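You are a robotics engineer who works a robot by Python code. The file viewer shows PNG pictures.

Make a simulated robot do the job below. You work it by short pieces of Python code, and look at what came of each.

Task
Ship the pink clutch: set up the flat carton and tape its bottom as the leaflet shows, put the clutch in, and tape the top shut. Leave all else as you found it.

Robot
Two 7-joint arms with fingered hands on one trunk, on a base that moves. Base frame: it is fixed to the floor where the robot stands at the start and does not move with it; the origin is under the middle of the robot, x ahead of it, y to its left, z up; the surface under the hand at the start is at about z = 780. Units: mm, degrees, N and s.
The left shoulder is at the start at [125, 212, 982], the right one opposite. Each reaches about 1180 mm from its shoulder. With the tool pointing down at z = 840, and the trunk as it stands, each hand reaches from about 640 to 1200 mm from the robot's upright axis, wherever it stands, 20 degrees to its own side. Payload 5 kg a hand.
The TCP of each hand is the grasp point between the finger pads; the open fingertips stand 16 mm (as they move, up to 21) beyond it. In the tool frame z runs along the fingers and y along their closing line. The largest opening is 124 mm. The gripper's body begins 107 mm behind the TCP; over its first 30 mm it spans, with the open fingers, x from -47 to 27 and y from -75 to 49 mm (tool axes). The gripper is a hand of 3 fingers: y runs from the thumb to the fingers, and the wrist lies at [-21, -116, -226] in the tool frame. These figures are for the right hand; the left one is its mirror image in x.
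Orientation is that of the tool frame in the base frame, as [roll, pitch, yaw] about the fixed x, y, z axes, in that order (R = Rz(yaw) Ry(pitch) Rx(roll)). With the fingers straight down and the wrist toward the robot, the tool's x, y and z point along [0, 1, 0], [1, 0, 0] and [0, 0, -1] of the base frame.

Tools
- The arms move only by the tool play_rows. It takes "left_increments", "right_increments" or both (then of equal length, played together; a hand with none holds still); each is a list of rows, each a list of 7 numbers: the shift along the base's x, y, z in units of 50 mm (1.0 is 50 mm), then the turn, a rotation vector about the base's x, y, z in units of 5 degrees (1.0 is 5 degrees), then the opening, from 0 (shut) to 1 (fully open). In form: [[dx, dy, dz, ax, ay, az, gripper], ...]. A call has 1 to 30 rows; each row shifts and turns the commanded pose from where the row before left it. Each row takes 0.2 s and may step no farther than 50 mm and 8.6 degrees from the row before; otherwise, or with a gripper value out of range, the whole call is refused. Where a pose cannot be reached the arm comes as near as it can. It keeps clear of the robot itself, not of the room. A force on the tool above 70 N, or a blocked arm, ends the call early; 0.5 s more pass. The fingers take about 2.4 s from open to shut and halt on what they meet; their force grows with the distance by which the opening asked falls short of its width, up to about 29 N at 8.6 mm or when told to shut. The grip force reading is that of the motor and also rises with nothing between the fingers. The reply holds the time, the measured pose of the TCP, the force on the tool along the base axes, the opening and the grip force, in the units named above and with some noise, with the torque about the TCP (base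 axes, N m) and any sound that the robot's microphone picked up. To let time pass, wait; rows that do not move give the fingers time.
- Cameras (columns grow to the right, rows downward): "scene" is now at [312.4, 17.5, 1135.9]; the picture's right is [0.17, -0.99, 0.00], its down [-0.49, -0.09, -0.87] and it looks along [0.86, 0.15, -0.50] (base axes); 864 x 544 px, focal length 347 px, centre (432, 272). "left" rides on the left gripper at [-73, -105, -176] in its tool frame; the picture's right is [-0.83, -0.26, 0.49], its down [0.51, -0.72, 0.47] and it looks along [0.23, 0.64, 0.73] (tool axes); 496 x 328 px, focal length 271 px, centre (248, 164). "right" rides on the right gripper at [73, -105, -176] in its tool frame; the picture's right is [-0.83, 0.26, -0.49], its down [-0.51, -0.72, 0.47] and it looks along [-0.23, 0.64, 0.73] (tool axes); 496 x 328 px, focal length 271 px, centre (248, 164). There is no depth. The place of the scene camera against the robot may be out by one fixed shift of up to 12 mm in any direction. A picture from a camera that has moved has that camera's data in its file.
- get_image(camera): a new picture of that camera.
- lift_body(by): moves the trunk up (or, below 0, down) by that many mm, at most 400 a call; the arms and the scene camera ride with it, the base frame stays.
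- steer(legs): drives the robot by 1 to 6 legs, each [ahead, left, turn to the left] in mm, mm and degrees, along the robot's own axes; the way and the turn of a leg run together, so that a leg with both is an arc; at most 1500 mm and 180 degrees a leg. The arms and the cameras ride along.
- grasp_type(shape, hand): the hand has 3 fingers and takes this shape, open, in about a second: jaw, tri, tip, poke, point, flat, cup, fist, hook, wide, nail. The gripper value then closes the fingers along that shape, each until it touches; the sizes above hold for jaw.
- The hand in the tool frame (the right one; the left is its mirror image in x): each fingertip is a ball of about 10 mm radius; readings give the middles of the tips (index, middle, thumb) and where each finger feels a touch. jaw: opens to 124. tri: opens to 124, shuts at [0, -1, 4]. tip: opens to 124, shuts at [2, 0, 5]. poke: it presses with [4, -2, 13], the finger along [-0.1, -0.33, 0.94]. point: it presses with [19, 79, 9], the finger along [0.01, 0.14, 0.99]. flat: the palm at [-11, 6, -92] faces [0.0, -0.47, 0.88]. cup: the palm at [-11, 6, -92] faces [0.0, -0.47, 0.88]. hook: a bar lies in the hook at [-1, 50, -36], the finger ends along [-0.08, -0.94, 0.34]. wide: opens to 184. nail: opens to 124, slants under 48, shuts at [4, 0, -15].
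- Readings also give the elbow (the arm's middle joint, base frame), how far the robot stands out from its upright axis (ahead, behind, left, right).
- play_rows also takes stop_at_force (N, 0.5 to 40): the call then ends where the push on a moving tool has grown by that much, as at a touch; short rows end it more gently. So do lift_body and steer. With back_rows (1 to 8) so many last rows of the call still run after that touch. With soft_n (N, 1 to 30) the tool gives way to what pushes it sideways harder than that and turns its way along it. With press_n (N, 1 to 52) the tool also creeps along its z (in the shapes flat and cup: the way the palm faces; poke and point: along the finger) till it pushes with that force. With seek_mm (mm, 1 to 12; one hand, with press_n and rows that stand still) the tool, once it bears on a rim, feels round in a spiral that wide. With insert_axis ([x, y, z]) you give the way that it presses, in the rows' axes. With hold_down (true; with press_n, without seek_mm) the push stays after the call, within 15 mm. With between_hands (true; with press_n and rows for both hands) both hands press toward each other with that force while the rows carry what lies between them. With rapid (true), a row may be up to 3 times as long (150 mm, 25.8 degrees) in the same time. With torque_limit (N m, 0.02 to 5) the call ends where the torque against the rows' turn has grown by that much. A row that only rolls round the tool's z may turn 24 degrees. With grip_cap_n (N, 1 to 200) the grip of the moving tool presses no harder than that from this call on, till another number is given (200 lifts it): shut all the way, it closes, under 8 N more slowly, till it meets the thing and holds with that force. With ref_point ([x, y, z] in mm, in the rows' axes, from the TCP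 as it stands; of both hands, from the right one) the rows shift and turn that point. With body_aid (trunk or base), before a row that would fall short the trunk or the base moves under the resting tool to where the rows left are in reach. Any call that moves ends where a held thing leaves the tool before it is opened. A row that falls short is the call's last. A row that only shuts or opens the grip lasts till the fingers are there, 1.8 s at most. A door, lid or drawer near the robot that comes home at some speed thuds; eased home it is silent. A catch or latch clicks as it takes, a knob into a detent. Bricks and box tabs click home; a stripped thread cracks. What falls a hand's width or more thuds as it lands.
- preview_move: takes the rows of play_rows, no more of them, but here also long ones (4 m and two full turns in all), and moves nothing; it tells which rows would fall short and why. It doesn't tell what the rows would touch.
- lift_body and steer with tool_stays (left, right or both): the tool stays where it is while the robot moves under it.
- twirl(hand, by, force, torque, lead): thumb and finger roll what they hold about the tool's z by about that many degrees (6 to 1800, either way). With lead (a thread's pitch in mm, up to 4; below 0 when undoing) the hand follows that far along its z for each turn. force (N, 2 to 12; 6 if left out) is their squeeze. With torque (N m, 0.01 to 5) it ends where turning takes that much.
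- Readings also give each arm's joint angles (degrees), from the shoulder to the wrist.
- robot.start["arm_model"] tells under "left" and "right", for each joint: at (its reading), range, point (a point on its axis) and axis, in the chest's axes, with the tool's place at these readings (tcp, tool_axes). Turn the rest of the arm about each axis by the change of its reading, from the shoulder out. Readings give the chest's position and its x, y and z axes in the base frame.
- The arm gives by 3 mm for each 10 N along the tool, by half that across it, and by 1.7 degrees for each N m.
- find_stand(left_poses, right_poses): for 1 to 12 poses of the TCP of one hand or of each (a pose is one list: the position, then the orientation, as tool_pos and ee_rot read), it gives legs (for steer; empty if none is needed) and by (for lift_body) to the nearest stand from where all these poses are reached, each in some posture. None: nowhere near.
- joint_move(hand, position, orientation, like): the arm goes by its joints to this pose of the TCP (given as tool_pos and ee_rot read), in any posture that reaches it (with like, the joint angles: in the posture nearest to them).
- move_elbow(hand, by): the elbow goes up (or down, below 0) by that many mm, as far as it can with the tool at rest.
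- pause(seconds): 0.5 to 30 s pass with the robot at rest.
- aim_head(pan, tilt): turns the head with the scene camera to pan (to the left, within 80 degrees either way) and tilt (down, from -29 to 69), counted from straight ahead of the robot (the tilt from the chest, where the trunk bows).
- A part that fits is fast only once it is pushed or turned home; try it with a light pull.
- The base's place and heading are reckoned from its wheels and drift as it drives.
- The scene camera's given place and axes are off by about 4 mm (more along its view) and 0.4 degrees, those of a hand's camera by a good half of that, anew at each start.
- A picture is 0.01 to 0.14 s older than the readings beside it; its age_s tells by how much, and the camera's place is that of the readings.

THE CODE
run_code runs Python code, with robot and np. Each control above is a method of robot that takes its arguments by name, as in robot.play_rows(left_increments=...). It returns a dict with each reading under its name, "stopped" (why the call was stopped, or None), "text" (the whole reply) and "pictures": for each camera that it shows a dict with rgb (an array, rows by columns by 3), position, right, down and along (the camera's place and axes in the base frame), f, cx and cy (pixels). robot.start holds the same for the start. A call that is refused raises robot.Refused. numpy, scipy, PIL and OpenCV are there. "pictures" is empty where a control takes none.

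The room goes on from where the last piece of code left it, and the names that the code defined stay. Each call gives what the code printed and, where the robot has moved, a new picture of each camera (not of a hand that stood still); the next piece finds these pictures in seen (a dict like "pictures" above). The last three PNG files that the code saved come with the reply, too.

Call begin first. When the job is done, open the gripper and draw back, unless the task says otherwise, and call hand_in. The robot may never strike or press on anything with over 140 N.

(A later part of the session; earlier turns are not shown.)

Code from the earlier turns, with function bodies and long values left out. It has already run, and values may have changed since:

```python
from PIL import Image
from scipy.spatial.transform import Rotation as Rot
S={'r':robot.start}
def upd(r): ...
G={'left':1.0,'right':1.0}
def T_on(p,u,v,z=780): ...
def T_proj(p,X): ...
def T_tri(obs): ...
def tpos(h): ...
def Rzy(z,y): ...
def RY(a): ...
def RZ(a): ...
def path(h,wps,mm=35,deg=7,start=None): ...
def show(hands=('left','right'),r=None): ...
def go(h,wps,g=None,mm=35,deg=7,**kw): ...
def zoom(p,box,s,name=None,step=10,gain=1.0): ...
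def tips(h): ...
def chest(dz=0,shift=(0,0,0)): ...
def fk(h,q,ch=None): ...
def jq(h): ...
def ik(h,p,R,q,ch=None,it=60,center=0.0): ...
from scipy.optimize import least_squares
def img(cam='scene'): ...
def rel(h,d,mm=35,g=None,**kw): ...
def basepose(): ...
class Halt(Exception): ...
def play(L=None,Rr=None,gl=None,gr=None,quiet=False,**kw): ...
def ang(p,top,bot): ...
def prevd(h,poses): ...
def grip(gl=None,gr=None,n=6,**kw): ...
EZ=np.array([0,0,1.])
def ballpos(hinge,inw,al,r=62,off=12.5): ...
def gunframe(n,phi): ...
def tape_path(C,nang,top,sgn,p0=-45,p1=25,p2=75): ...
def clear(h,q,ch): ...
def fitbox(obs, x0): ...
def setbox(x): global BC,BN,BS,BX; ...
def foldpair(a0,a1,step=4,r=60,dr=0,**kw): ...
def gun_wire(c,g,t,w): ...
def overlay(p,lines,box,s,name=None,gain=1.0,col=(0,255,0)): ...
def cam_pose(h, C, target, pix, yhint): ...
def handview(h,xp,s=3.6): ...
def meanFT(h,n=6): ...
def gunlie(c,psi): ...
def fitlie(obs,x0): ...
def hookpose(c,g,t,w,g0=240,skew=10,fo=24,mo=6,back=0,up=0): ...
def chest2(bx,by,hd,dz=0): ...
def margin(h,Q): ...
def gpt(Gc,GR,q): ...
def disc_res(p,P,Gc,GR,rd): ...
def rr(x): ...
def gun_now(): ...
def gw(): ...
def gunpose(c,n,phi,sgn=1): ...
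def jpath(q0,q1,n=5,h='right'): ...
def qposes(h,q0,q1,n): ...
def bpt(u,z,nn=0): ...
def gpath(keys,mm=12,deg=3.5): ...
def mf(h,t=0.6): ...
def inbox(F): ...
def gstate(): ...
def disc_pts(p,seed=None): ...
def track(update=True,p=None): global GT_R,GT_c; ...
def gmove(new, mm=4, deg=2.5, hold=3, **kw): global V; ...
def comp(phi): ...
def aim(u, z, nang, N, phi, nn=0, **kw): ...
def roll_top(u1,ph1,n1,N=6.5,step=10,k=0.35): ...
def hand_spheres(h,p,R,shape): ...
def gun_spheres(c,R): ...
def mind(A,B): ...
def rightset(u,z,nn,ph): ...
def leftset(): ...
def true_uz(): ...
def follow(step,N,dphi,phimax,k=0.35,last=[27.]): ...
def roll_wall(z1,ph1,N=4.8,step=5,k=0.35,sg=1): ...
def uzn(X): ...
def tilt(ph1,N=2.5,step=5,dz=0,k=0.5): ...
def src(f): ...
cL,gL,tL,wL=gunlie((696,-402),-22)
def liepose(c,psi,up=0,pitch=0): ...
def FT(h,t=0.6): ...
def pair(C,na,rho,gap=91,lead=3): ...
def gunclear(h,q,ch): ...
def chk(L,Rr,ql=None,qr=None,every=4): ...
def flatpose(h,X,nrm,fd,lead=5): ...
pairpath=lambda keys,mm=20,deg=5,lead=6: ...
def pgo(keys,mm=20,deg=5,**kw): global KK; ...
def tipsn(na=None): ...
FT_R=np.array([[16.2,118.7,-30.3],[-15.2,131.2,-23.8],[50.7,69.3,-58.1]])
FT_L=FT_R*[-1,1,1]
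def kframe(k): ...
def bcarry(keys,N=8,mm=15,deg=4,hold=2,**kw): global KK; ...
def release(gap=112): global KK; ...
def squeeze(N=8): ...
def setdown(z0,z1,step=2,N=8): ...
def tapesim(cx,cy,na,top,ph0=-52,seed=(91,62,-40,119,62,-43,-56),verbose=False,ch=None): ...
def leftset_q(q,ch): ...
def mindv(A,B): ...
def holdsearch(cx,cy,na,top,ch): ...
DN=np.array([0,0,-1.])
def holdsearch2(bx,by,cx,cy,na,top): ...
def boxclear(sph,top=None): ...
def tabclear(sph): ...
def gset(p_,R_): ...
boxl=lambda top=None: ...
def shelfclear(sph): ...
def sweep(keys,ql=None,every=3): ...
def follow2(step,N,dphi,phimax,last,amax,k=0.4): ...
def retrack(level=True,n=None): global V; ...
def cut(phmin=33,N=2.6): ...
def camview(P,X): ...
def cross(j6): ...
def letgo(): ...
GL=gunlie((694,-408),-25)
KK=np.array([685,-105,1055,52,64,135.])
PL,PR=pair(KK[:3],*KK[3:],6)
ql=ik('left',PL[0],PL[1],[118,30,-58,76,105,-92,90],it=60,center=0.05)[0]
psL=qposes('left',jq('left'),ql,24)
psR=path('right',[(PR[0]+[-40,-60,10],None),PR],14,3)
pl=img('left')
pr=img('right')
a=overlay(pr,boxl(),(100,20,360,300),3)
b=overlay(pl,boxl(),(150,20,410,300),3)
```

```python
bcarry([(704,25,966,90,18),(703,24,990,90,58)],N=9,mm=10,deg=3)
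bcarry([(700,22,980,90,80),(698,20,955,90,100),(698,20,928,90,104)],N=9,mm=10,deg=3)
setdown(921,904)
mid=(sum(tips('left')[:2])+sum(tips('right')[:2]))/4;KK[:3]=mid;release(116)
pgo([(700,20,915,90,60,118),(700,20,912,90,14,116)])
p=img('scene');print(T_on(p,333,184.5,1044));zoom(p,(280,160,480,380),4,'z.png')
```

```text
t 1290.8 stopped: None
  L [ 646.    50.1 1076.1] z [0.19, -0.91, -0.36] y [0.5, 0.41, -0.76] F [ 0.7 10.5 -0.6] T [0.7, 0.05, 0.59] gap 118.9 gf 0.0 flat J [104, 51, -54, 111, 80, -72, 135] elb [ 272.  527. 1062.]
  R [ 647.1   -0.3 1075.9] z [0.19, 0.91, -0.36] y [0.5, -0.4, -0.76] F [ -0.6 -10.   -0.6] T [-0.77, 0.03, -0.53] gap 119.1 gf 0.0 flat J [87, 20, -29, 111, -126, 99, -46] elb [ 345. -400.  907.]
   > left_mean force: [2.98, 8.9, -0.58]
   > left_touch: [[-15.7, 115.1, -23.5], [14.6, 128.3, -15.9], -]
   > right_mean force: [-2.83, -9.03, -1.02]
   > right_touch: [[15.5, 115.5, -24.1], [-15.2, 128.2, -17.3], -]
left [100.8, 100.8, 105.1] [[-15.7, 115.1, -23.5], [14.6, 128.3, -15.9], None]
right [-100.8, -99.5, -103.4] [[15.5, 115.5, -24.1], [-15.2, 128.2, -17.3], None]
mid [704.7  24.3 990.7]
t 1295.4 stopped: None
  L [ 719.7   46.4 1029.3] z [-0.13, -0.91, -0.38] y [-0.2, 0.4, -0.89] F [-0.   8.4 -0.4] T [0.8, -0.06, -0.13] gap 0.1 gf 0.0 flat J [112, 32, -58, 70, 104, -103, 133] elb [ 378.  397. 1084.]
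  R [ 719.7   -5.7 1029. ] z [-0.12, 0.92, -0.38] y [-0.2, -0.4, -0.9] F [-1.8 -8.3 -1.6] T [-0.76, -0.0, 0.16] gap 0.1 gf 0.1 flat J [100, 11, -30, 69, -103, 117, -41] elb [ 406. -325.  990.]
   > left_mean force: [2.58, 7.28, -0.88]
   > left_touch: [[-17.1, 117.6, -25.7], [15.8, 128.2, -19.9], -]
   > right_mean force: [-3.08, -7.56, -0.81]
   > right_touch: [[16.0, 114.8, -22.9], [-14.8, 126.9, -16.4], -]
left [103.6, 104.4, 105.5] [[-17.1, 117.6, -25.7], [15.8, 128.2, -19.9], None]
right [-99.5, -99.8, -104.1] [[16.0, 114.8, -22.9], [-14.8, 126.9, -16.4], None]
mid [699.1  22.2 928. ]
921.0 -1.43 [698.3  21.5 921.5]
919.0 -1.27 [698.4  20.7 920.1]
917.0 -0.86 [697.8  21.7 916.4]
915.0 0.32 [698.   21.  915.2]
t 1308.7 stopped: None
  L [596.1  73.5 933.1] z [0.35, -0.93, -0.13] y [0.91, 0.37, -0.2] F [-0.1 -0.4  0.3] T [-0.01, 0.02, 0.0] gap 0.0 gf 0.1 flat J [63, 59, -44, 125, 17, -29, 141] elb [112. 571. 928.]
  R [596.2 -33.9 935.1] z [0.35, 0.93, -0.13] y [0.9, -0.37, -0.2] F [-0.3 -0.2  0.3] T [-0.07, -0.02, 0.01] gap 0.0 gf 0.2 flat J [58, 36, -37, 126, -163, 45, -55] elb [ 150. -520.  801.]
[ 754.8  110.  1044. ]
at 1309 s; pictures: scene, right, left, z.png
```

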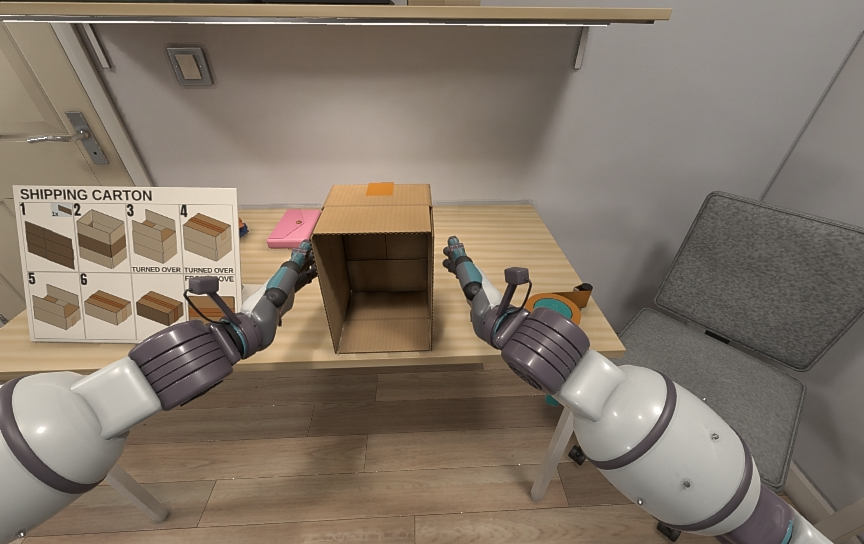

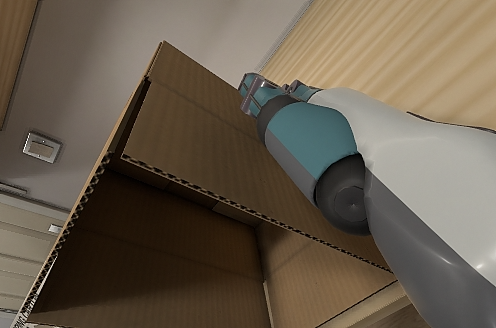

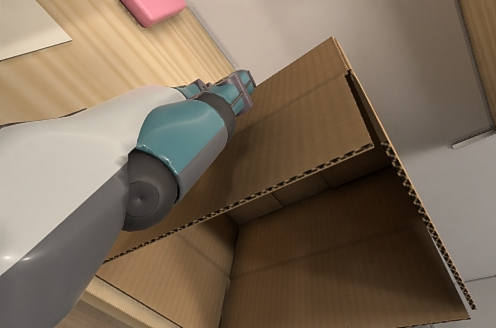

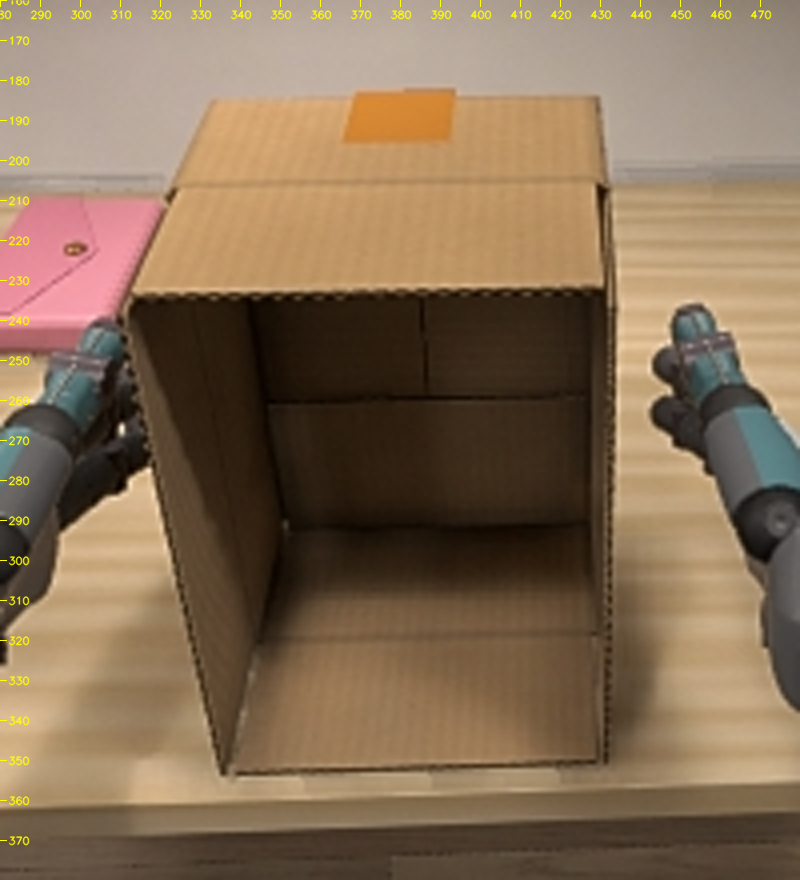

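```python
pgo([(700,20,912,90,14,112)],quiet=True)
squeeze(8)
bcarry([(700,20,947,90,20),(696,-5,952,90,55)],N=9,mm=10,deg=3)
bcarry([(692,-45,925,90,85),(690,-55,875,90,102),(690,-55,852,90,104)],N=9,mm=10,deg=3)
print(clear('left',jq('left'),chest()),gunclear('right',jq('right'),chest()))
setdown(843,826);show()
p=img('scene');zoom(p,(330,200,520,380),5,'z.png')
```

```text
t 1314.3 stopped: None
  L [598.1  47.9 933.1] z [0.39, -0.91, -0.13] y [0.89, 0.41, -0.21] F [-0.5  8.6 -0.2] T [0.13, 0.09, 0.93] gap 0.0 gf 0.1 flat J [62, 54, -43, 126, 14, -35, 142] elb [126. 547. 900.]
  R [595.3  -4.9 933.7] z [0.38, 0.92, -0.13] y [0.89, -0.4, -0.21] F [ 0.6 -8.9  2.1] T [-0.33, -0.22, -0.95] gap 118.9 gf 0.0 flat J [55, 28, -34, 125, -166, 49, -60] elb [ 146. -461.  758.]
   > left_mean force: [1.7, 5.88, -0.3]
   > left_touch: [[-16.1, 116.0, -23.0], [14.5, 128.4, -17.2], -]
   > right_mean force: [-1.7, -6.29, 0.7]
   > right_touch: [[17.2, 115.4, -23.5], [-15.0, 128.4, -16.9], -]
left [102.7, 104.1, 108.2] [[-16.1, 116.0, -23.0], [14.5, 128.4, -17.2], None]
right [-98.5, -98.7, -103.3] [[17.2, 115.4, -23.5], [-15.0, 128.4, -16.9], None]
t 1318.4 stopped: None
  L [ 633.8   22.  1035.9] z [0.21, -0.91, -0.35] y [0.54, 0.4, -0.74] F [ 0.1  8.7 -1.3] T [0.71, 0.04, 0.55] gap 0.0 gf 0.2 flat J [95, 48, -48, 116, 70, -73, 137] elb [ 274.  509. 1004.]
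  R [ 632.4  -30.1 1037.1] z [0.21, 0.91, -0.35] y [0.54, -0.4, -0.74] F [ 0.1 -9.4 -0.8] T [-0.71, 0.07, -0.56] gap 118.9 gf 0.0 flat J [83, 26, -30, 115, -125, 92, -47] elb [ 310. -448.  885.]
   > left_mean force: [2.2, 8.92, -0.66]
   > left_touch: [[-16.4, 115.7, -23.9], [15.2, 128.1, -17.0], -]
   > right_mean force: [-2.66, -9.01, -0.81]
   > right_touch: [[16.4, 116.3, -24.2], [-14.5, 127.5, -17.1], -]
left [102.1, 102.6, 107.1] [[-16.4, 115.7, -23.9], [15.2, 128.1, -17.0], None]
right [-101.8, -100.7, -103.9] [[16.4, 116.3, -24.2], [-14.5, 127.5, -17.1], None]
mid [695.4  -4.5 953.8]
t 1323.0 stopped: None
  L [713.  -28.5 954.3] z [-0.12, -0.92, -0.38] y [-0.21, 0.4, -0.89] F [-0.2  8.7 -1. ] T [0.83, 0.0, -0.23] gap 119.1 gf 0.1 flat J [104, 26, -54, 72, 96, -100, 136] elb [ 383.  354. 1021.]
  R [710.7 -81.7 955. ] z [-0.13, 0.92, -0.38] y [-0.2, -0.4, -0.89] F [ 0.  -8.4 -1.5] T [-0.84, -0.02, 0.18] gap 0.1 gf 0.1 flat J [95, 19, -32, 72, -100, 114, -46] elb [ 376. -394.  955.]
   > left_mean force: [2.61, 8.6, -0.32]
   > left_touch: [[-16.2, 114.3, -24.0], [15.5, 128.5, -17.1], -]
   > right_mean force: [-2.31, -8.7, -1.02]
   > right_touch: [[16.1, 116.4, -24.0], [-15.3, 127.7, -17.2], -]
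left [101.0, 101.6, 106.5] [[-16.2, 114.3, -24.0], [15.5, 128.5, -17.1], None]
right [-102.9, -101.8, -105.6] [[16.1, 116.4, -24.0], [-15.3, 127.7, -17.2], None]
mid [690.2 -55.5 853.3]
(np.float64(42.55703139531717), 'leaf') 87.36111772221565
843.0 -1.06 [689.9 -53.1 845.2]
841.0 2.24 [688.9 -55.1 843.7]
t 1326.4 stopped: None
  L [711.  -28.8 945.5] z [-0.12, -0.92, -0.38] y [-0.21, 0.4, -0.89] F [-0.6  6.8  1.5] T [0.77, 0.05, -0.09] gap 0.1 gf 0.1 flat J [103, 26, -54, 72, 96, -100, 136] elb [ 382.  356. 1014.]
  R [711.5 -81.1 945.6] z [-0.13, 0.92, -0.38] y [-0.21, -0.4, -0.89] F [ 0.1 -7.4  2. ] T [-0.9, 0.02, 0.18] gap 0.1 gf 0.0 flat J [94, 20, -33, 72, -100, 113, -46] elb [ 372. -394.  952.]
   > left_mean force: [1.71, 7.23, 0.94]
   > left_touch: [[-16.8, 115.6, -23.2], [14.6, 128.4, -16.6], -]
   > right_mean force: [-2.3, -7.42, 1.3]
   > right_touch: [[16.0, 115.5, -24.4], [-14.7, 127.0, -17.2], -]
at 1326 s; pictures: scene, right, left, z.png
```

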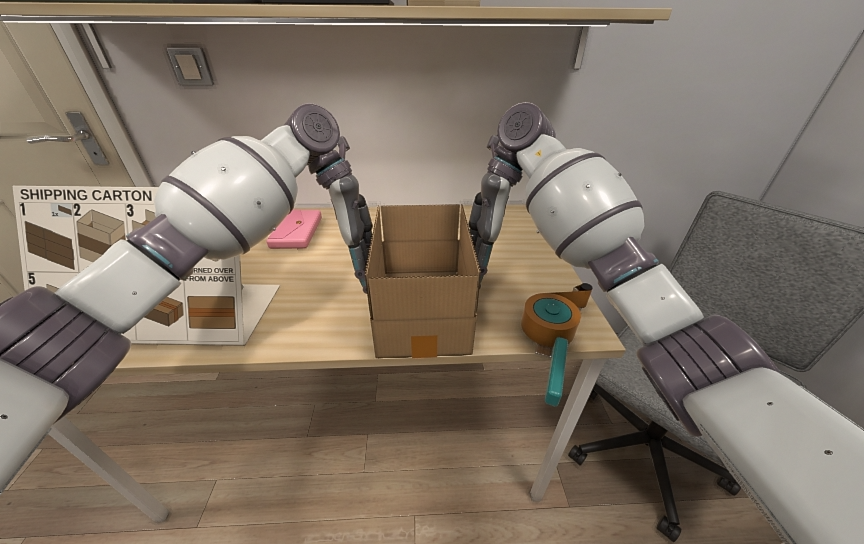

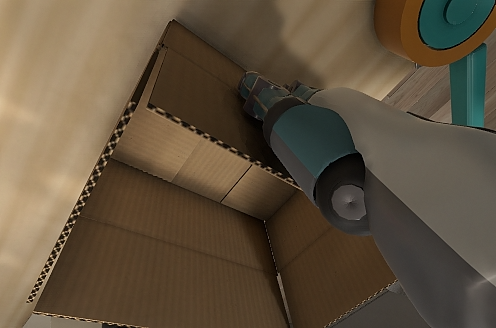

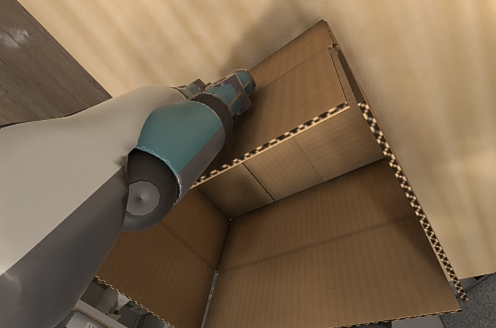

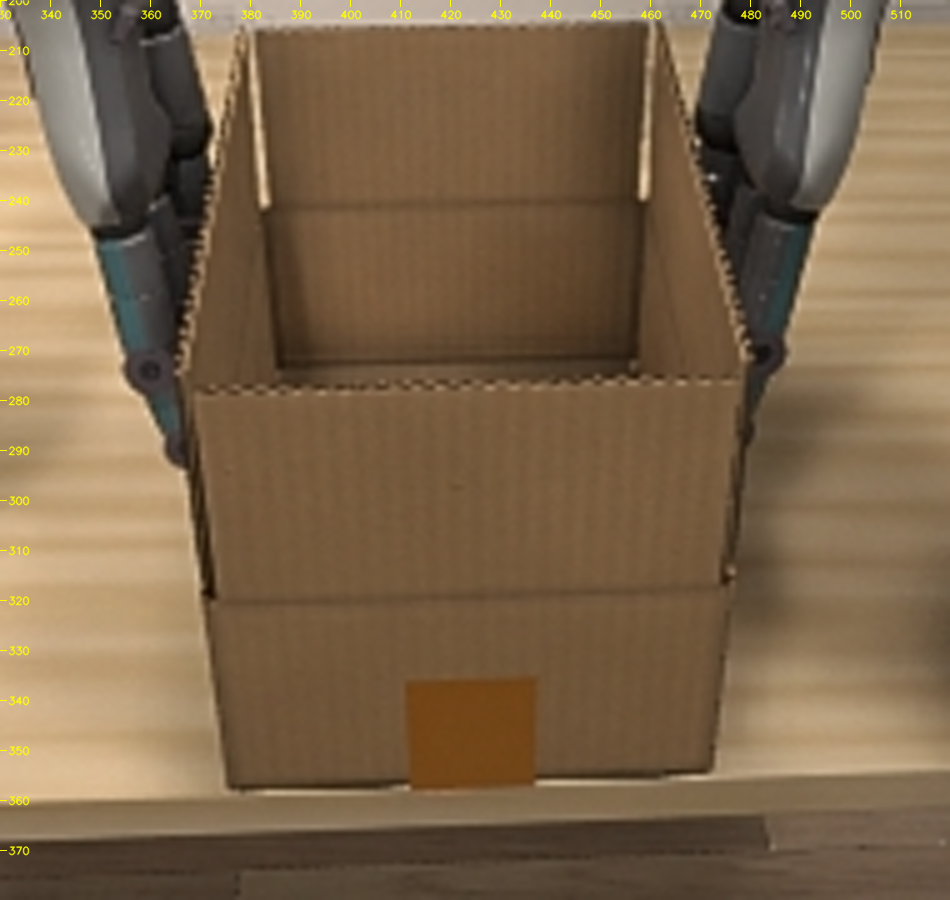

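```python
KK[:3]=[690,-55,843];release(110)
for rho in(66,75):
    L,Rr,K=pairpath([KK,(690,-55,848,90,rho,110),(690,-55,848,90,rho,91),(690,-55,862,90,rho,91),(708,-120,862,44,rho,91),(708,-120,848,44,rho,91),(708,-120,848,44,rho,108),(708,-120,1000,44,rho,112)],25,6);chk(L,Rr,None,None,every=3)
```

```text
left worst 0.0
   0 [106, 33, -62, 79, 101, -90, 133] wr [ 715.  159. 1141.] clear 50 leaf gun 282
   3 [104, 41, -64, 95, 92, -77, 135] wr [ 631.  159. 1138.] clear 94 leaf gun 282
   6 [99, 47, -64, 109, 78, -65, 137] wr [ 551.  159. 1112.] clear 135 leaf gun 282
   9 [100, 44, -62, 105, 82, -68, 130] wr [ 574.  145. 1126.] clear 135 leaf gun 260
   12 [102, 38, -62, 92, 94, -73, 105] wr [ 648.  146. 1126.] clear 85 leaf gun 242
   15 [106, 30, -63, 76, 102, -82, 82] wr [ 726.  127. 1126.] clear 47 leaf gun 222
   18 [107, 26, -64, 67, 103, -86, 72] wr [ 764.  127. 1112.] clear 30 leaf gun 228
   21 [112, 26, -63, 66, 106, -89, 75] wr [ 766.  128. 1177.] clear 52 leaf gun 245
   24 [117, 25, -63, 65, 108, -92, 77] wr [ 767.  129. 1242.] clear 73 shelf gun 272
   25 [118, 25, -63, 64, 109, -93, 77] wr [ 767.  130. 1264.] clear 67 shelf gun 284
right worst 0.0
   0 [105, 35, -60, 78, -79, 92, -49] wr [ 715. -269. 1141.] clear 171 shelf gun 68
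   3 [104, 43, -63, 95, -87, 78, -48] wr [ 631. -269. 1138.] clear 210 shelf gun 68
   6 [100, 50, -64, 109, -99, 64, -46] wr [ 551. -269. 1112.] clear 243 table gun 68
   9 [102, 49, -66, 111, -105, 65, -35] wr [ 535. -243. 1126.] clear 256 table gun 80
   12 [104, 49, -69, 117, -118, 69, -9] wr [ 495. -213. 1126.] clear 267 table gun 60
   15 [106, 46, -72, 120, -128, 78, 13] wr [ 474. -171. 1126.] clear 271 table gun 49
   18 [108, 47, -76, 122, -131, 80, 21] wr [ 459. -168. 1112.] clear 272 table gun 30
   21 [115, 47, -76, 122, -124, 82, 21] wr [ 458. -169. 1177.] clear 322 table gun 64
   24 [122, 47, -76, 121, -117, 84, 20] wr [ 457. -170. 1242.] clear 313 shelf gun 114
   25 [124, 47, -76, 120, -115, 85, 19] wr [ 456. -170. 1264.] clear 311 shelf gun 133
left worst 0.0
   0 [106, 33, -62, 79, 101, -90, 133] wr [ 713.  159. 1141.] clear 51 leaf gun 282
   3 [104, 42, -63, 97, 91, -76, 135] wr [ 623.  159. 1138.] clear 99 leaf gun 282
   6 [104, 42, -64, 102, 86, -73, 138] wr [ 594.  140. 1144.] clear 127 leaf gun 266
   9 [106, 36, -64, 89, 96, -78, 114] wr [ 663.  135. 1144.] clear 85 leaf gun 249
   12 [109, 28, -65, 74, 102, -86, 92] wr [ 735.  111. 1144.] clear 54 leaf gun 229
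   15 [111, 21, -68, 61, 105, -92, 77] wr [ 782.   84. 1130.] clear 58 leaf gun 212
   18 [115, 21, -69, 57, 107, -94, 76] wr [ 795.   97. 1174.] clear 69 leaf gun 238
   21 [120, 20, -69, 56, 109, -97, 77] wr [ 796.   98. 1239.] clear 49 shelf gun 263
   23 [123, 19, -69, 54, 111, -100, 78] wr [ 797.   99. 1282.] clear 35 shelf gun 284
right worst 0.0
   0 [105, 35, -60, 79, -79, 92, -48] wr [ 713. -269. 1141.] clear 172 shelf gun 68
   3 [103, 44, -63, 96, -88, 77, -48] wr [ 624. -269. 1138.] clear 214 shelf gun 68
   6 [104, 45, -64, 102, -92, 72, -45] wr [ 594. -250. 1145.] clear 225 shelf gun 89
   9 [105, 48, -67, 109, -102, 69, -21] wr [ 548. -237. 1145.] clear 256 shelf gun 65
   12 [107, 48, -70, 114, -114, 72, 3] wr [ 514. -210. 1145.] clear 277 table gun 52
   15 [108, 47, -74, 116, -121, 75, 18] wr [ 501. -187. 1131.] clear 272 table gun 42
   18 [113, 49, -74, 118, -116, 77, 18] wr [ 488. -199. 1174.] clear 302 shelf gun 51
   21 [119, 48, -73, 117, -110, 80, 17] wr [ 487. -201. 1239.] clear 285 shelf gun 97
   23 [123, 48, -72, 116, -106, 82, 17] wr [ 486. -201. 1283.] clear 281 shelf gun 134
at 1329 s; pictures: scene, right, left
```

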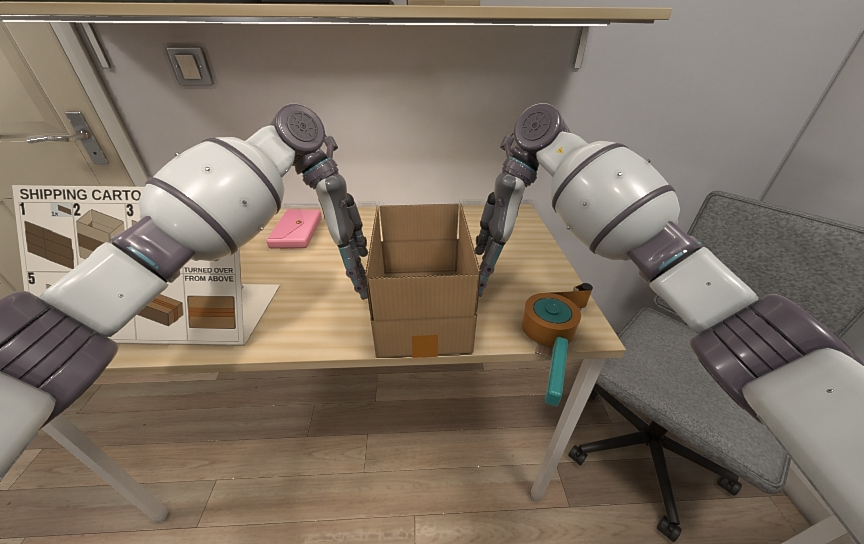

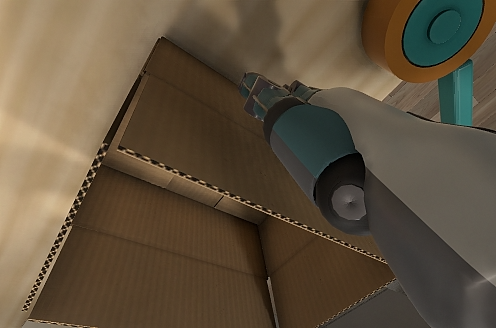

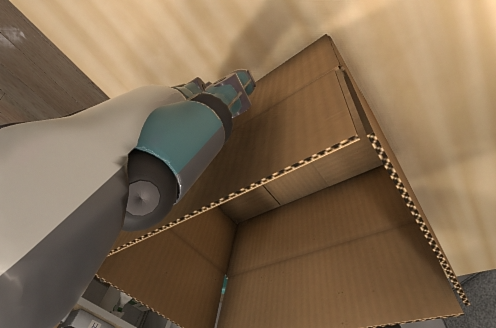

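```python
pgo([(690,-55,850,90,75,110)],quiet=True)
squeeze(8)
bcarry([(690,-55,865,90,75)],mm=5)
bcarry([(708,-120,865,44,75)],mm=10,deg=2.5)
setdown(853,840)
mid=(sum(tips('left')[:2])+sum(tips('right')[:2]))/4;KK[:3]=mid;release(110)
pgo([(706,-118,950,44,70,116),(695,-110,1020,48,64,125),(680,-100,1060,54,62,135)])
```

```text
t 1335.3 stopped: None
  L [658.9 -29.2 949.9] z [0.07, -0.91, -0.4] y [0.25, 0.41, -0.88] F [-0.3  9.3 -0.9] T [0.84, 0.06, 0.32] gap 119.0 gf 0.1 flat J [94, 37, -52, 102, 78, -82, 138] elb [319. 437. 977.]
  R [660.2 -81.9 949. ] z [0.07, 0.91, -0.4] y [0.25, -0.4, -0.88] F [ 0.2 -9.6 -0.5] T [-0.82, -0.01, -0.31] gap 0.1 gf 0.1 flat J [91, 38, -46, 102, -103, 84, -45] elb [ 302. -527.  959.]
   > left_mean force: [1.44, 5.55, -0.31]
   > left_touch: [[-17.1, 115.4, -24.6], [15.2, 127.4, -16.6], -]
   > right_mean force: [-1.45, -5.4, 0.18]
   > right_touch: [[15.8, 115.4, -24.0], [-15.7, 128.1, -17.0], -]
left [100.7, 101.8, 105.8] [[-17.1, 115.4, -24.6], [15.2, 127.4, -16.6], None]
right [-101.5, -101.8, -106.0] [[15.8, 115.4, -24.0], [-15.7, 128.1, -17.0], None]
t 1336.8 stopped: None
  L [657.8 -28.8 964.8] z [0.07, -0.91, -0.4] y [0.26, 0.4, -0.88] F [-1.   8.8 -0.4] T [0.75, 0.06, 0.28] gap 0.2 gf 0.2 flat J [95, 37, -51, 102, 78, -83, 138] elb [322. 435. 978.]
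  R [661.2 -83.2 963.5] z [0.07, 0.92, -0.4] y [0.26, -0.4, -0.88] F [-0.3 -7.2 -1.2] T [-0.74, -0.01, -0.29] gap 0.1 gf 0.1 flat J [92, 38, -46, 102, -102, 85, -45] elb [ 308. -528.  966.]
   > left_mean force: [2.27, 7.82, -0.41]
   > left_touch: [[-16.9, 115.6, -22.5], [15.1, 128.0, -15.9], -]
   > right_mean force: [-1.93, -7.51, -0.74]
   > right_touch: [[16.7, 115.8, -23.3], [-15.2, 127.4, -17.2], -]
left [101.1, 100.6, 105.8] [[-16.9, 115.6, -22.5], [15.1, 128.0, -15.9], None]
right [-102.3, -102.7, -107.0] [[16.7, 115.8, -23.3], [-15.2, 127.4, -17.2], None]
mid [689.9 -55.8 864.9]
t 1341.5 stopped: None
  L [700.2 -79.6 965.6] z [-0.61, -0.69, -0.4] y [0.47, 0.1, -0.88] F [ 6.   5.3 -0.4] T [0.55, -0.5, 0.25] gap 118.9 gf 0.0 flat J [106, 19, -54, 64, 92, -99, 81] elb [ 404.  299. 1029.]
  R [ 662.7 -115.5  963.7] z [0.71, 0.58, -0.4] y [-0.11, -0.46, -0.88] F [-6.5 -6.3 -0.2] T [-0.5, 0.54, -0.27] gap 119.0 gf 0.0 flat J [90, 37, -48, 116, -128, 94, 8] elb [ 302. -520.  952.]
   > left_mean force: [7.91, 4.04, -0.59]
   > left_touch: [[-17.1, 116.3, -24.3], [15.1, 127.8, -17.0], -]
   > right_mean force: [-7.35, -4.25, -0.85]
   > right_touch: [[15.5, 116.2, -23.7], [-15.3, 128.0, -16.9], -]
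left [97.2, 97.5, 102.2] [[-17.1, 116.3, -24.3], [15.1, 127.8, -17.0], None]
right [-103.9, -104.3, -108.3] [[15.5, 116.2, -23.7], [-15.3, 128.0, -16.9], None]
mid [ 702.4 -119.1  865.9]
853.0 -0.83 [ 703.7 -118.7  853.8]
851.0 -1.19 [ 702.5 -119.7  851.7]
849.0 0.26 [ 702.6 -118.6  850.7]
847.0 4.58 [ 702.4 -119.2  849.7]
t 1353.7 stopped: None
  L [ 682.4  -11.3 1149.2] z [-0.43, -0.84, -0.34] y [0.58, 0.04, -0.81] F [-0.3  0.  -0.7] T [-0.02, -0.01, 0.02] gap 0.0 gf 0.1 flat J [109, 29, -43, 79, 97, -96, 93] elb [ 380.  385. 1070.]
  R [ 594.9 -127.1 1150.5] z [0.66, 0.67, -0.35] y [0.15, -0.57, -0.81] F [ 1.1  0.2 -0.9] T [0.01, -0.02, 0.02] gap 0.0 gf 0.1 flat J [106, 42, -46, 125, -117, 101, 2] elb [ 324. -552. 1062.]
at 1354 s; pictures: scene, right, left
```

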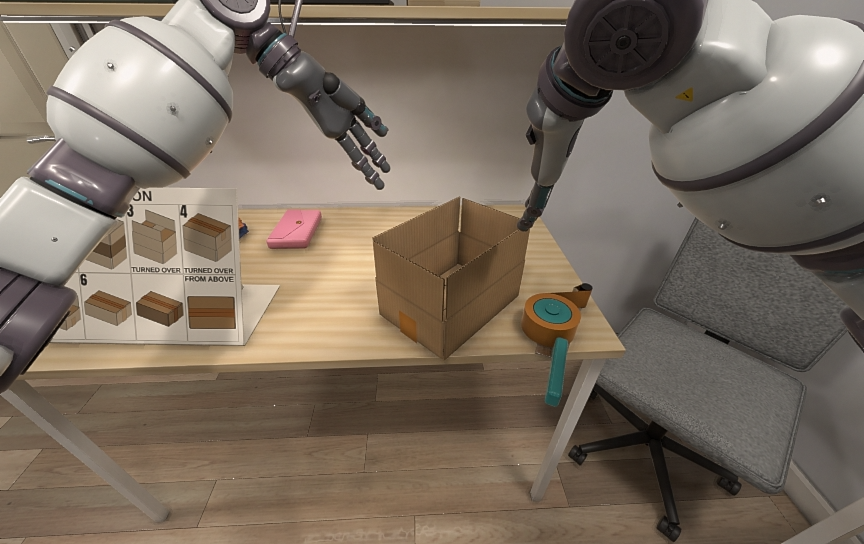

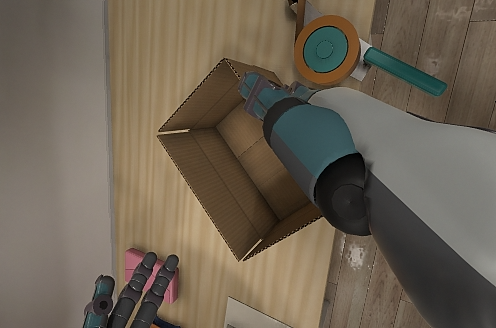

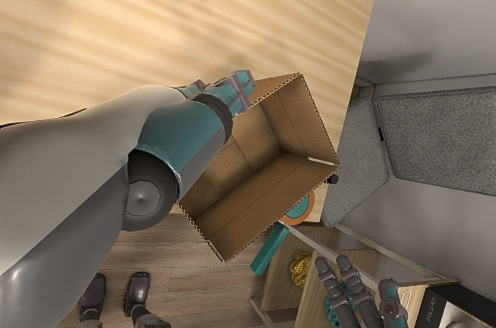

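```python
pl=img('left');pr=img('right');zf=976
x=fitbox([(pr,225,57.5,(-131.5,-90,zf)),(pr,157,134,(-131.5,90,zf)),(pr,241,261,(131.5,90,zf)),(pl,302,72,(-131.5,90,zf)),(pl,339,166.5,(-131.5,-90,zf)),(pl,224,262.5,(131.5,-90,zf))],[703,-119,44]);setbox(x)
PLK=(np.array([400,330,1120.]),RZ(15)*Rzy(DN,[0,-1,0]))
ql=ik('left',PLK[0],PLK[1],[110,70,-46,120,100,-70,-30],it=80,center=0.05);print(ql[:3],ql[3][3],ql[3][5]);ql=ql[0]
psL=qposes('left',jq('left'),ql,24);psL[-1]=PLK
print([ (p_+R_.apply(FT_L[1])).round().tolist() for p_,R_ in psL[::4]]);prevd('left',psL)
play(L=psL)
r=upd(robot.grasp_type(shape='jaw',hand='left'))
pr=img('right');p=img('scene')
a=zoom(pr,(100,228,220,328),7,None,10,1.2);b=zoom(p,(235,185,355,285),7,None,10);Image.fromarray(np.hstack([a,b])).save('z.png')
```

```text
box [ 704.1 -118.2   44.3] res [-1.4 -0.5 -2.2 -0.9 -0.2  2.5  0.9  0.2  2.1 -0.2 -1.3  2.9]
(array([105.8,  82.8, -44.9, 115.8, 123.8, -86.3, -35.5]), np.float64(6.903151691953598e-06), np.float64(1.7370144665361388e-06)) [  47.1  643.4 1146.2] [ 390.6  447.2 1345.5]
[[757.0, 36.0, 1052.0], [742.0, 86.0, 1081.0], [707.0, 126.0, 1108.0], [655.0, 156.0, 1130.0], [588.0, 179.0, 1143.0], [511.0, 197.0, 1147.0]]
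left ['every row is in reach']
t 1359.0 stopped: None
  L [ 396.3  330.3 1120.6] z [-0.0, -0.0, -1.0] y [0.26, -0.97, -0.0] F [ 0.   0.6 -1.1] T [-0.02, -0.01, -0.03] gap 0.0 gf 0.0 flat J [78, 71, -9, 116, 117, -98, -28] elb [  98.  621. 1059.]
at 1360 s; pictures: scene, left, z.png
```

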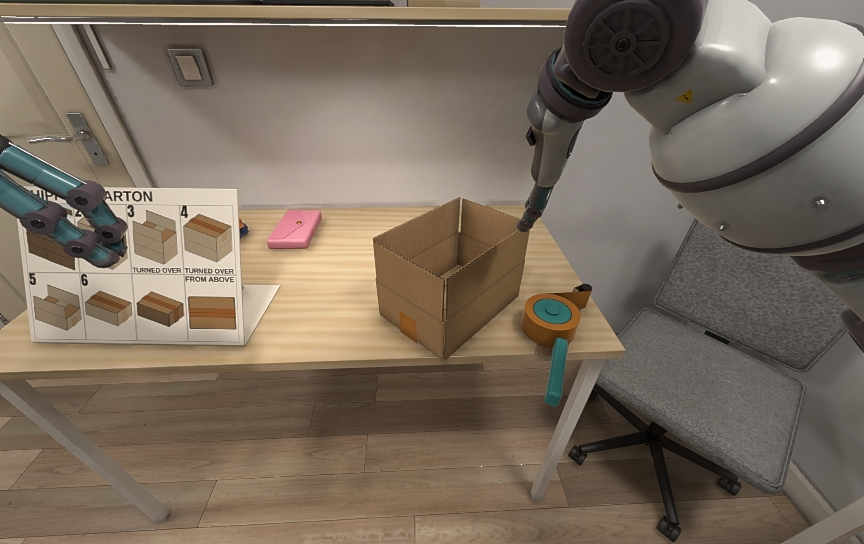

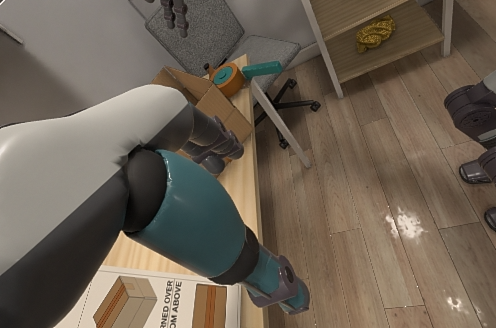

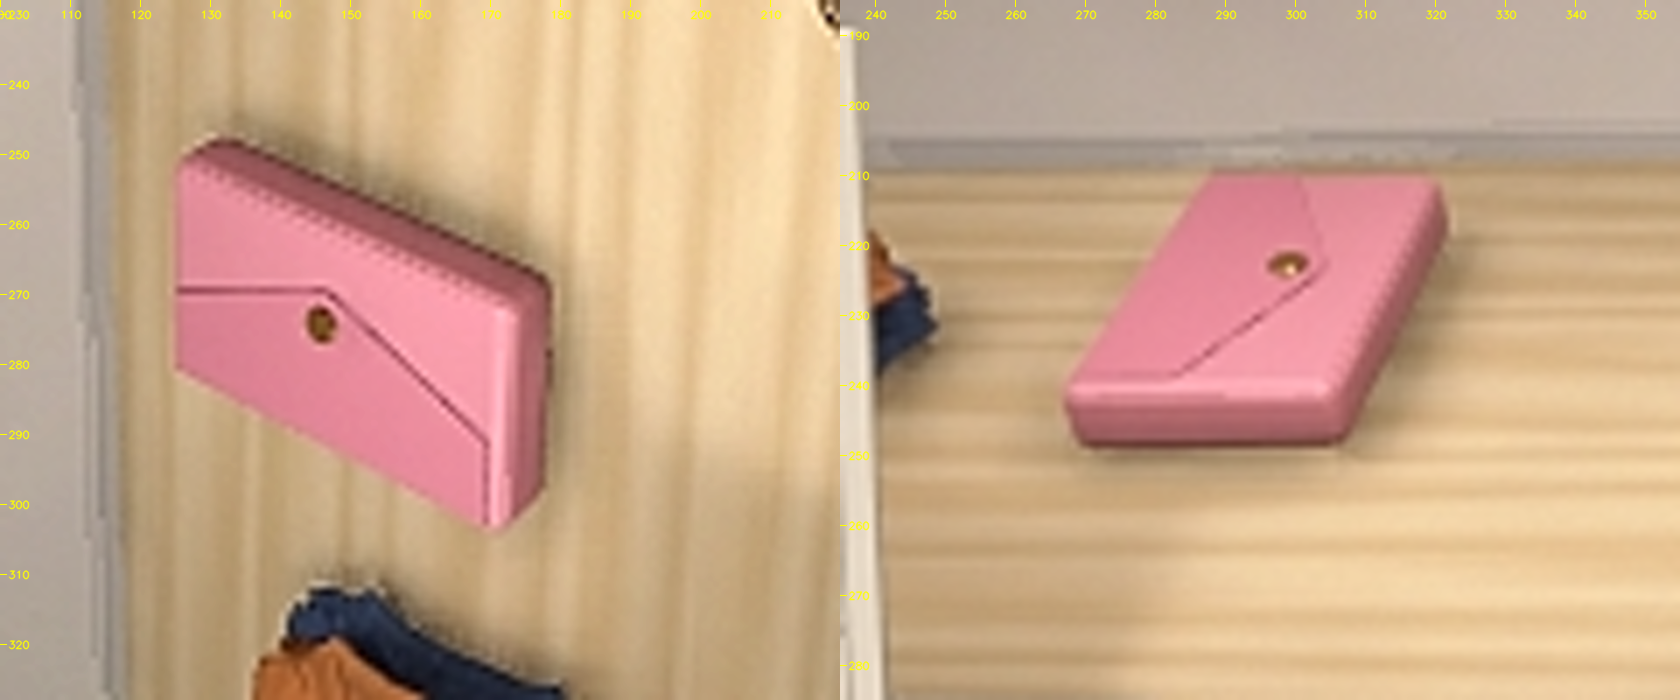

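```python
def clpts(x):
    c=np.array([x[0],x[1],779.5]);a=RZ(x[2]).apply([1,0,0]);b=np.cross(EZ,a);return lambda i,j,k:c+a*i*x[3]/2+b*j*x[4]/2+EZ*k*x[5]
obs=[(pr,124.8,250,(1,-1,1)),(pr,174.5,271,(-1,-1,1)),(pr,172.5,305,(-1,1,1)),(pr,125,280.8,(1,1,1)),(pr,179.5,267.5,(-1,-1,0)),(pr,131,246.5,(1,-1,0)),(pr,177.5,299,(-1,1,0)),
(p,287.5,208,(1,1,1)),(p,321,208.5,(1,-1,1)),(p,266.5,239,(-1,1,1)),(p,306,239,(-1,-1,1)),(p,268.5,247.5,(-1,1,0)),(p,307.5,247.5,(-1,-1,0))]
so=least_squares(lambda x:np.concatenate([T_proj(pp,clpts(x)(*q))-[u,v] for pp,u,v,q in obs]),[1060,310,0,220,120,35]);CL=so.x;print(CL,so.fun.round(1))
print('button',T_tri([(pr,145.8,274.3),(p,298.5,221)]))
print('clothes',T_on(pr,144,312,785),T_on(pr,154,312,785),T_on(pr,180,326,785),T_on(p,249,229,785))
ch=chest();print('shoulders',fk('right',jq('right'),ch)[3][1],fk('left',jq('left'),ch)[3][1],basepose(),S['r']['stands out'] if 'stands out' in S['r'] else '')
```

```text
[1051.3  313.8   -1.   189.3  107.4   28.1] [-0.5 -0.4 -1.5  0.2 -0.7 -1.2 -0.3 -0.9  0.1 -1.4  0.7 -1.   0.7 -1.2 -1.   0.9 -0.5  0.1 -1.2  0.8 -1.1  0.4 -0.4  1.  -0.5  0.5]
button (array([1047.4,  301. ,  816.6]), array([0.2, 0.2]))
clothes [1089.5  477.   785. ] [1046.8  457.   785. ] [943.9 458.5 785. ] [1061.2  457.9  785. ]
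shoulders [ -44.  -251.6 1147.5] [ -43.2  171.8 1147.5] (array([-129.7,  -40.3]), -0.3) [754.0, 286.0, 754.0, 605.0]
at 1360 s; pictures: none, as the robot has not moved
```

```python
def armbox(h,q,ch,top=977):
    p_,R_,ax,pt=fk(h,q,ch);return boxclear([(pt[5],65)]+[(pt[3]+(pt[5]-pt[3])*f,r) for f,r in((0,65),(.3,60),(.6,80),(.8,60))]+[(pt[1]+(pt[3]-pt[1])*f,65) for f in(.5,.8)],top)
for bx,by,hd,tl in((40,80,17,10),(60,120,20,8),(60,150,25,0),(80,100,25,0)):
    ch=chest2(bx,by,hd);R=RY(-tl)*Rzy(DN,[0,1,0])
    for sd in([120,30,-75,60,-64,85,135],[120,30,-75,60,116,-85,-45]):
        q,e1,e2,pt=ik('right',np.array([1051,314,796.]),R,sd,ch,it=80,center=0.05);print((bx,by,hd,tl),q.round(),round(e1),'elb',pt[3].round(),clear('right',q,ch),round(armbox('right',q,ch)))
ch=chest();Rd=Rot.from_rotvec(-BS*np.radians(14))*Rzy(DN,BN);print(Rd.as_matrix().round(2).T)
for sd in([120,50,-75,100,-64,85,135],[120,50,-75,100,116,-85,-45]):
    for z in(812,1050):
        q,e1,e2,pt=ik('right',bpt(0,z,-7),Rd,sd,ch,it=80,center=0.05);print(q.round(),round(e1),pt[5].round())
r=upd(robot.aim_head(pan=75,tilt=35))
```

```text
(40, 80, 17, 10) [112.  12. -76.  30. -76.  59. 112.] 0 elb [ 651.  -22. 1062.] (np.float64(136.4101528486935), 'leaf') 20
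(40, 80, 17, 10) [110.  12. -70.  30.  98. -61. -68.] 0 elb [ 649.  -21. 1054.] (np.float64(135.3240550919188), 'leaf') 12
(60, 120, 20, 8) [110.  26. -77.  47. -77.  59. 120.] 0 elb [ 684.  -62. 1053.] (np.float64(150.1275444633177), 'table') 11
(60, 120, 20, 8) [108.  25. -71.  47.  98. -61. -60.] 0 elb [ 681.  -60. 1040.] (np.float64(150.12754083016466), 'table') -2
(60, 150, 25, 0) [109.  33. -76.  45. -71.  66. 119.] 0 elb [ 698.  -36. 1056.] (np.float64(161.99999824168344), 'table') 14
(60, 150, 25, 0) [107.  32. -69.  45. 103. -68. -61.] 0 elb [ 695.  -33. 1042.] (np.float64(161.99999767111626), 'table') 0
(80, 100, 25, 0) [109.  30. -77.  47. -73.  64. 123.] 0 elb [ 718.  -66. 1055.] (np.float64(161.99999877326331), 'table') 13
(80, 100, 25, 0) [107.  30. -70.  47. 102. -66. -56.] 0 elb [ 715.  -63. 1040.] (np.float64(161.99999788372725), 'table') -2
[[-0.7  0.7 -0. ]
 [ 0.7  0.7  0.2]
 [ 0.2  0.2 -1. ]]
[  68.   22.  -22.   99. -131.   72.  165.] 0 [ 595. -255. 1003.]
[ 169.   32. -145.  100.  -37.   12.  161.] 0 [ 595. -255. 1241.]
[103.  47. -80.  99.  67. -37.  11.] 0 [ 595. -255. 1003.]
[120.  47. -74. 100.  82. -53.  11.] 0 [ 595. -255. 1241.]
at 1362 s; pictures: scene
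```

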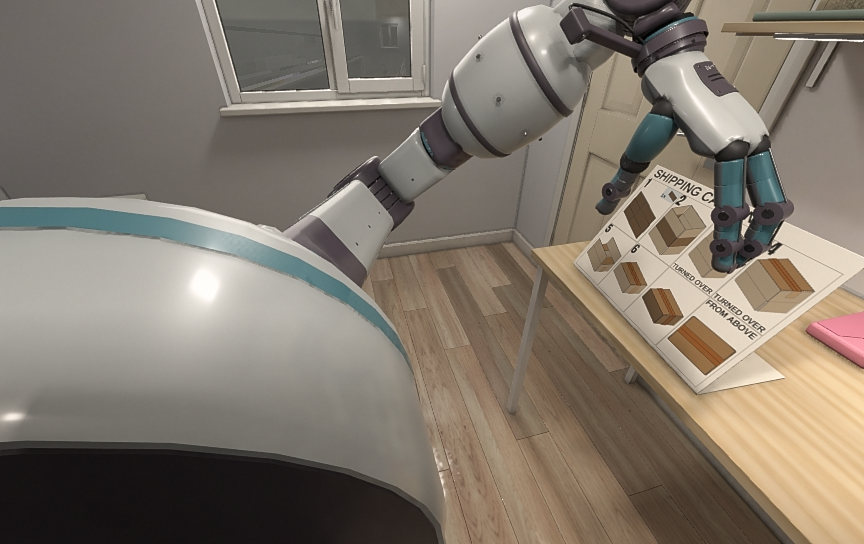

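```python
r=upd(robot.aim_head(pan=-3,tilt=36))
for bx,by,hd,tl in((60,250,15,0),(80,300,10,0),(80,250,20,0),(100,350,5,0),(60,300,15,0),(60,220,25,0)):
    ch=chest2(bx,by,hd);R=RY(-tl)*Rzy(DN,[0,1,0])
    for sd in([110,30,-75,50,100,-65,-55],[130,30,-115,50,130,-50,-55]):
        q,e1,e2,pt=ik('right',np.array([1051,314,796.]),R,sd,ch,it=80,center=0.0);print((bx,by,hd,tl),q.round(),round(e1),'elb',pt[3].round(),clear('right',q,ch),round(armbox('right',q,ch)))
    pL=fk('left',jq('left'),ch);print('    left tcp',pL[0].round(),clear('left',jq('left'),ch))
ch=chest();Rd=Rot.from_rotvec(BS*np.radians(14))*Rzy(DN,BN);print(Rd.as_matrix().round(2).T)
for z in(812,1050):
    q,e1,e2,pt=ik('right',bpt(0,z,-7),Rd,[120,50,-75,100,116,-85,-45],ch,it=80,center=0.05);print(q.round(),round(e1),pt[5].round())
```

```text
(60, 250, 15, 0) [109.  24. -72.  38. 107. -72. -69.] 0 elb [ 666.   24. 1051.] (np.float64(140.3317922290229), 'leaf') 9
(60, 250, 15, 0) [ 120.   24. -106.   38.  139.  -63.  -75.] 0 elb [ 675.   25. 1114.] (np.float64(142.44067041629015), 'leaf') 72
    left tcp [ 470.  746. 1120.] (np.float64(343.1896180064128), 'leaf')
(80, 300, 10, 0) [109.  24. -72.  42. 107. -72. -69.] 0 elb [ 664.   27. 1047.] (np.float64(138.7456113608915), 'leaf') 5
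(80, 300, 10, 0) [ 120.   24. -106.   42.  138.  -63.  -76.] 0 elb [ 674.   28. 1117.] (np.float64(141.33169402337865), 'leaf') 75
    left tcp [ 532.  758. 1120.] (np.float64(307.2148788550505), 'leaf')
(80, 250, 20, 0) [106.  36. -72.  53. 106. -69. -62.] 0 elb [ 690.  -24. 1042.] (np.float64(160.87899620429926), 'leaf') 0
(80, 250, 20, 0) [ 122.   36. -109.   53.  137.  -57.  -70.] 0 elb [ 702.  -19. 1132.] (np.float64(146.4647847341446), 'shelf') 90
    left tcp [ 446.  779. 1120.] (np.float64(374.83198912934364), 'leaf')
(100, 350, 5, 0) [109.  22. -73.  45. 107. -74. -70.] 0 elb [ 660.   37. 1044.] (np.float64(134.7550066928828), 'leaf') 3
(100, 350, 5, 0) [ 121.   23. -106.   45.  138.  -63.  -77.] 0 elb [ 671.   38. 1119.] (np.float64(137.7889658401484), 'leaf') 77
    left tcp [ 590.  767. 1120.] (np.float64(262.13840354617855), 'shelf')
(60, 300, 15, 0) [108.  29. -71.  41. 108. -73. -70.] 0 elb [ 661.   37. 1049.] (np.float64(135.08512684846733), 'leaf') 7
(60, 300, 15, 0) [ 120.   29. -106.   41.  139.  -64.  -77.] 0 elb [ 670.   38. 1117.] (np.float64(137.48471429788614), 'leaf') 75
    left tcp [ 470.  796. 1120.] (np.float64(360.18391533660275), 'leaf')
(60, 220, 25, 0) [106.  39. -71.  50. 107. -69. -63.] 0 elb [ 688.  -22. 1046.] (np.float64(159.7826371411734), 'leaf') 4
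(60, 220, 25, 0) [ 122.   39. -109.   50.  138.  -57.  -70.] 0 elb [ 700.  -17. 1129.] (np.float64(147.36158909602682), 'shelf') 87
    left tcp [ 378.  779. 1120.] (np.float64(427.8617377976639), 'leaf')
[[-0.7  0.7  0. ]
 [ 0.7  0.7 -0.2]
 [-0.2 -0.2 -1. ]]
[113.  35. -85.  85.  79. -65.   7.] 0 [ 673. -179. 1059.]
[129.  34. -81.  83.  91. -80.   6.] 0 [ 673. -179. 1297.]
at 1366 s; pictures: scene
```

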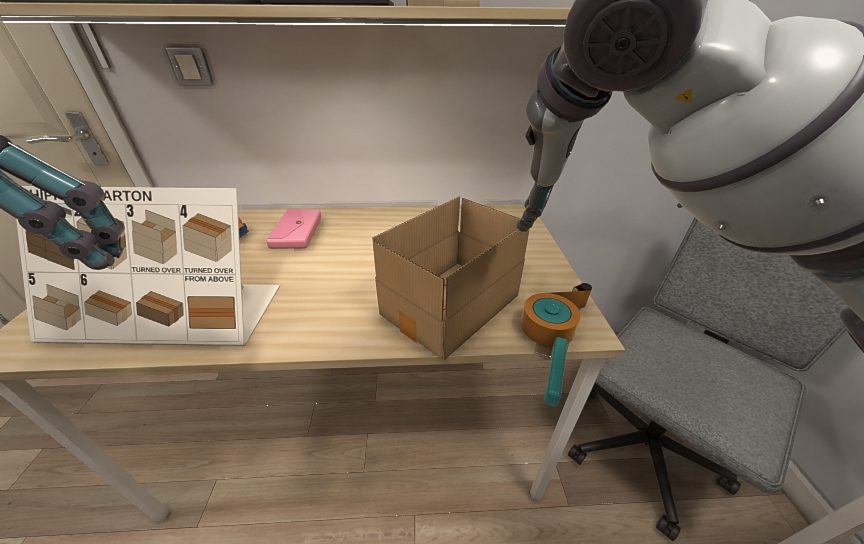

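```python
go('right',[(np.array([560,-200,1120.]),None)],mm=25,quiet=True)
r=upd(robot.grasp_type(shape='jaw',hand='right'));G['right']=1.0
for i in range(2):
    r=upd(robot.move_elbow(hand='right',by=80))
qc=jq('right');print(qc.round())
def hset(p_,R_): return hand_spheres('right',p_,R_,'jaw')+[(p_+R_.apply([0,y,0]),22) for y in(-72,72)]
def runq(qs,n=10,h='right'):
    qc=jq(h);off=tpos(h)-fk(h,qc)[0];ps=[]
    for q in qs:
        m=max(2,int(np.ceil(max(np.abs(q-qc)[[0,1,2,3,4,5,6]].max()/9,abs(q[5]-qc[5])/4))));ps+=qposes(h,qc,q,m);qc=q
    ps=[(p_+off,R_) for p_,R_ in ps]
    mc=min(min(boxclear(hset(*x),977),shelfclear(hset(*x))) for x in ps);print('min clear',round(mc),len(ps))
    if mc<35: raise Halt('near')
    return play(Rr=ps) if h=='right' else play(L=ps)
runq([np.r_[qc[:4],-80,55,10],np.r_[qc[:4],-25,32,0]])
```

```text
[ 138.   64.  -87.  132. -106.   73.    7.]
min clear 80 12
t 1376.2 stopped: None
  R [ 415.3  -29.4 1234.7] z [0.42, 0.89, 0.19] y [-0.64, 0.44, -0.63] F [0.2 0.7 0.5] T [-0.02, 0.03, -0.01] gap 122.9 gf 0.0 jaw J [121, 63, -68, 132, -38, 37, 12] elb [ 203. -663. 1157.]
at 1376 s; pictures: scene, right
```

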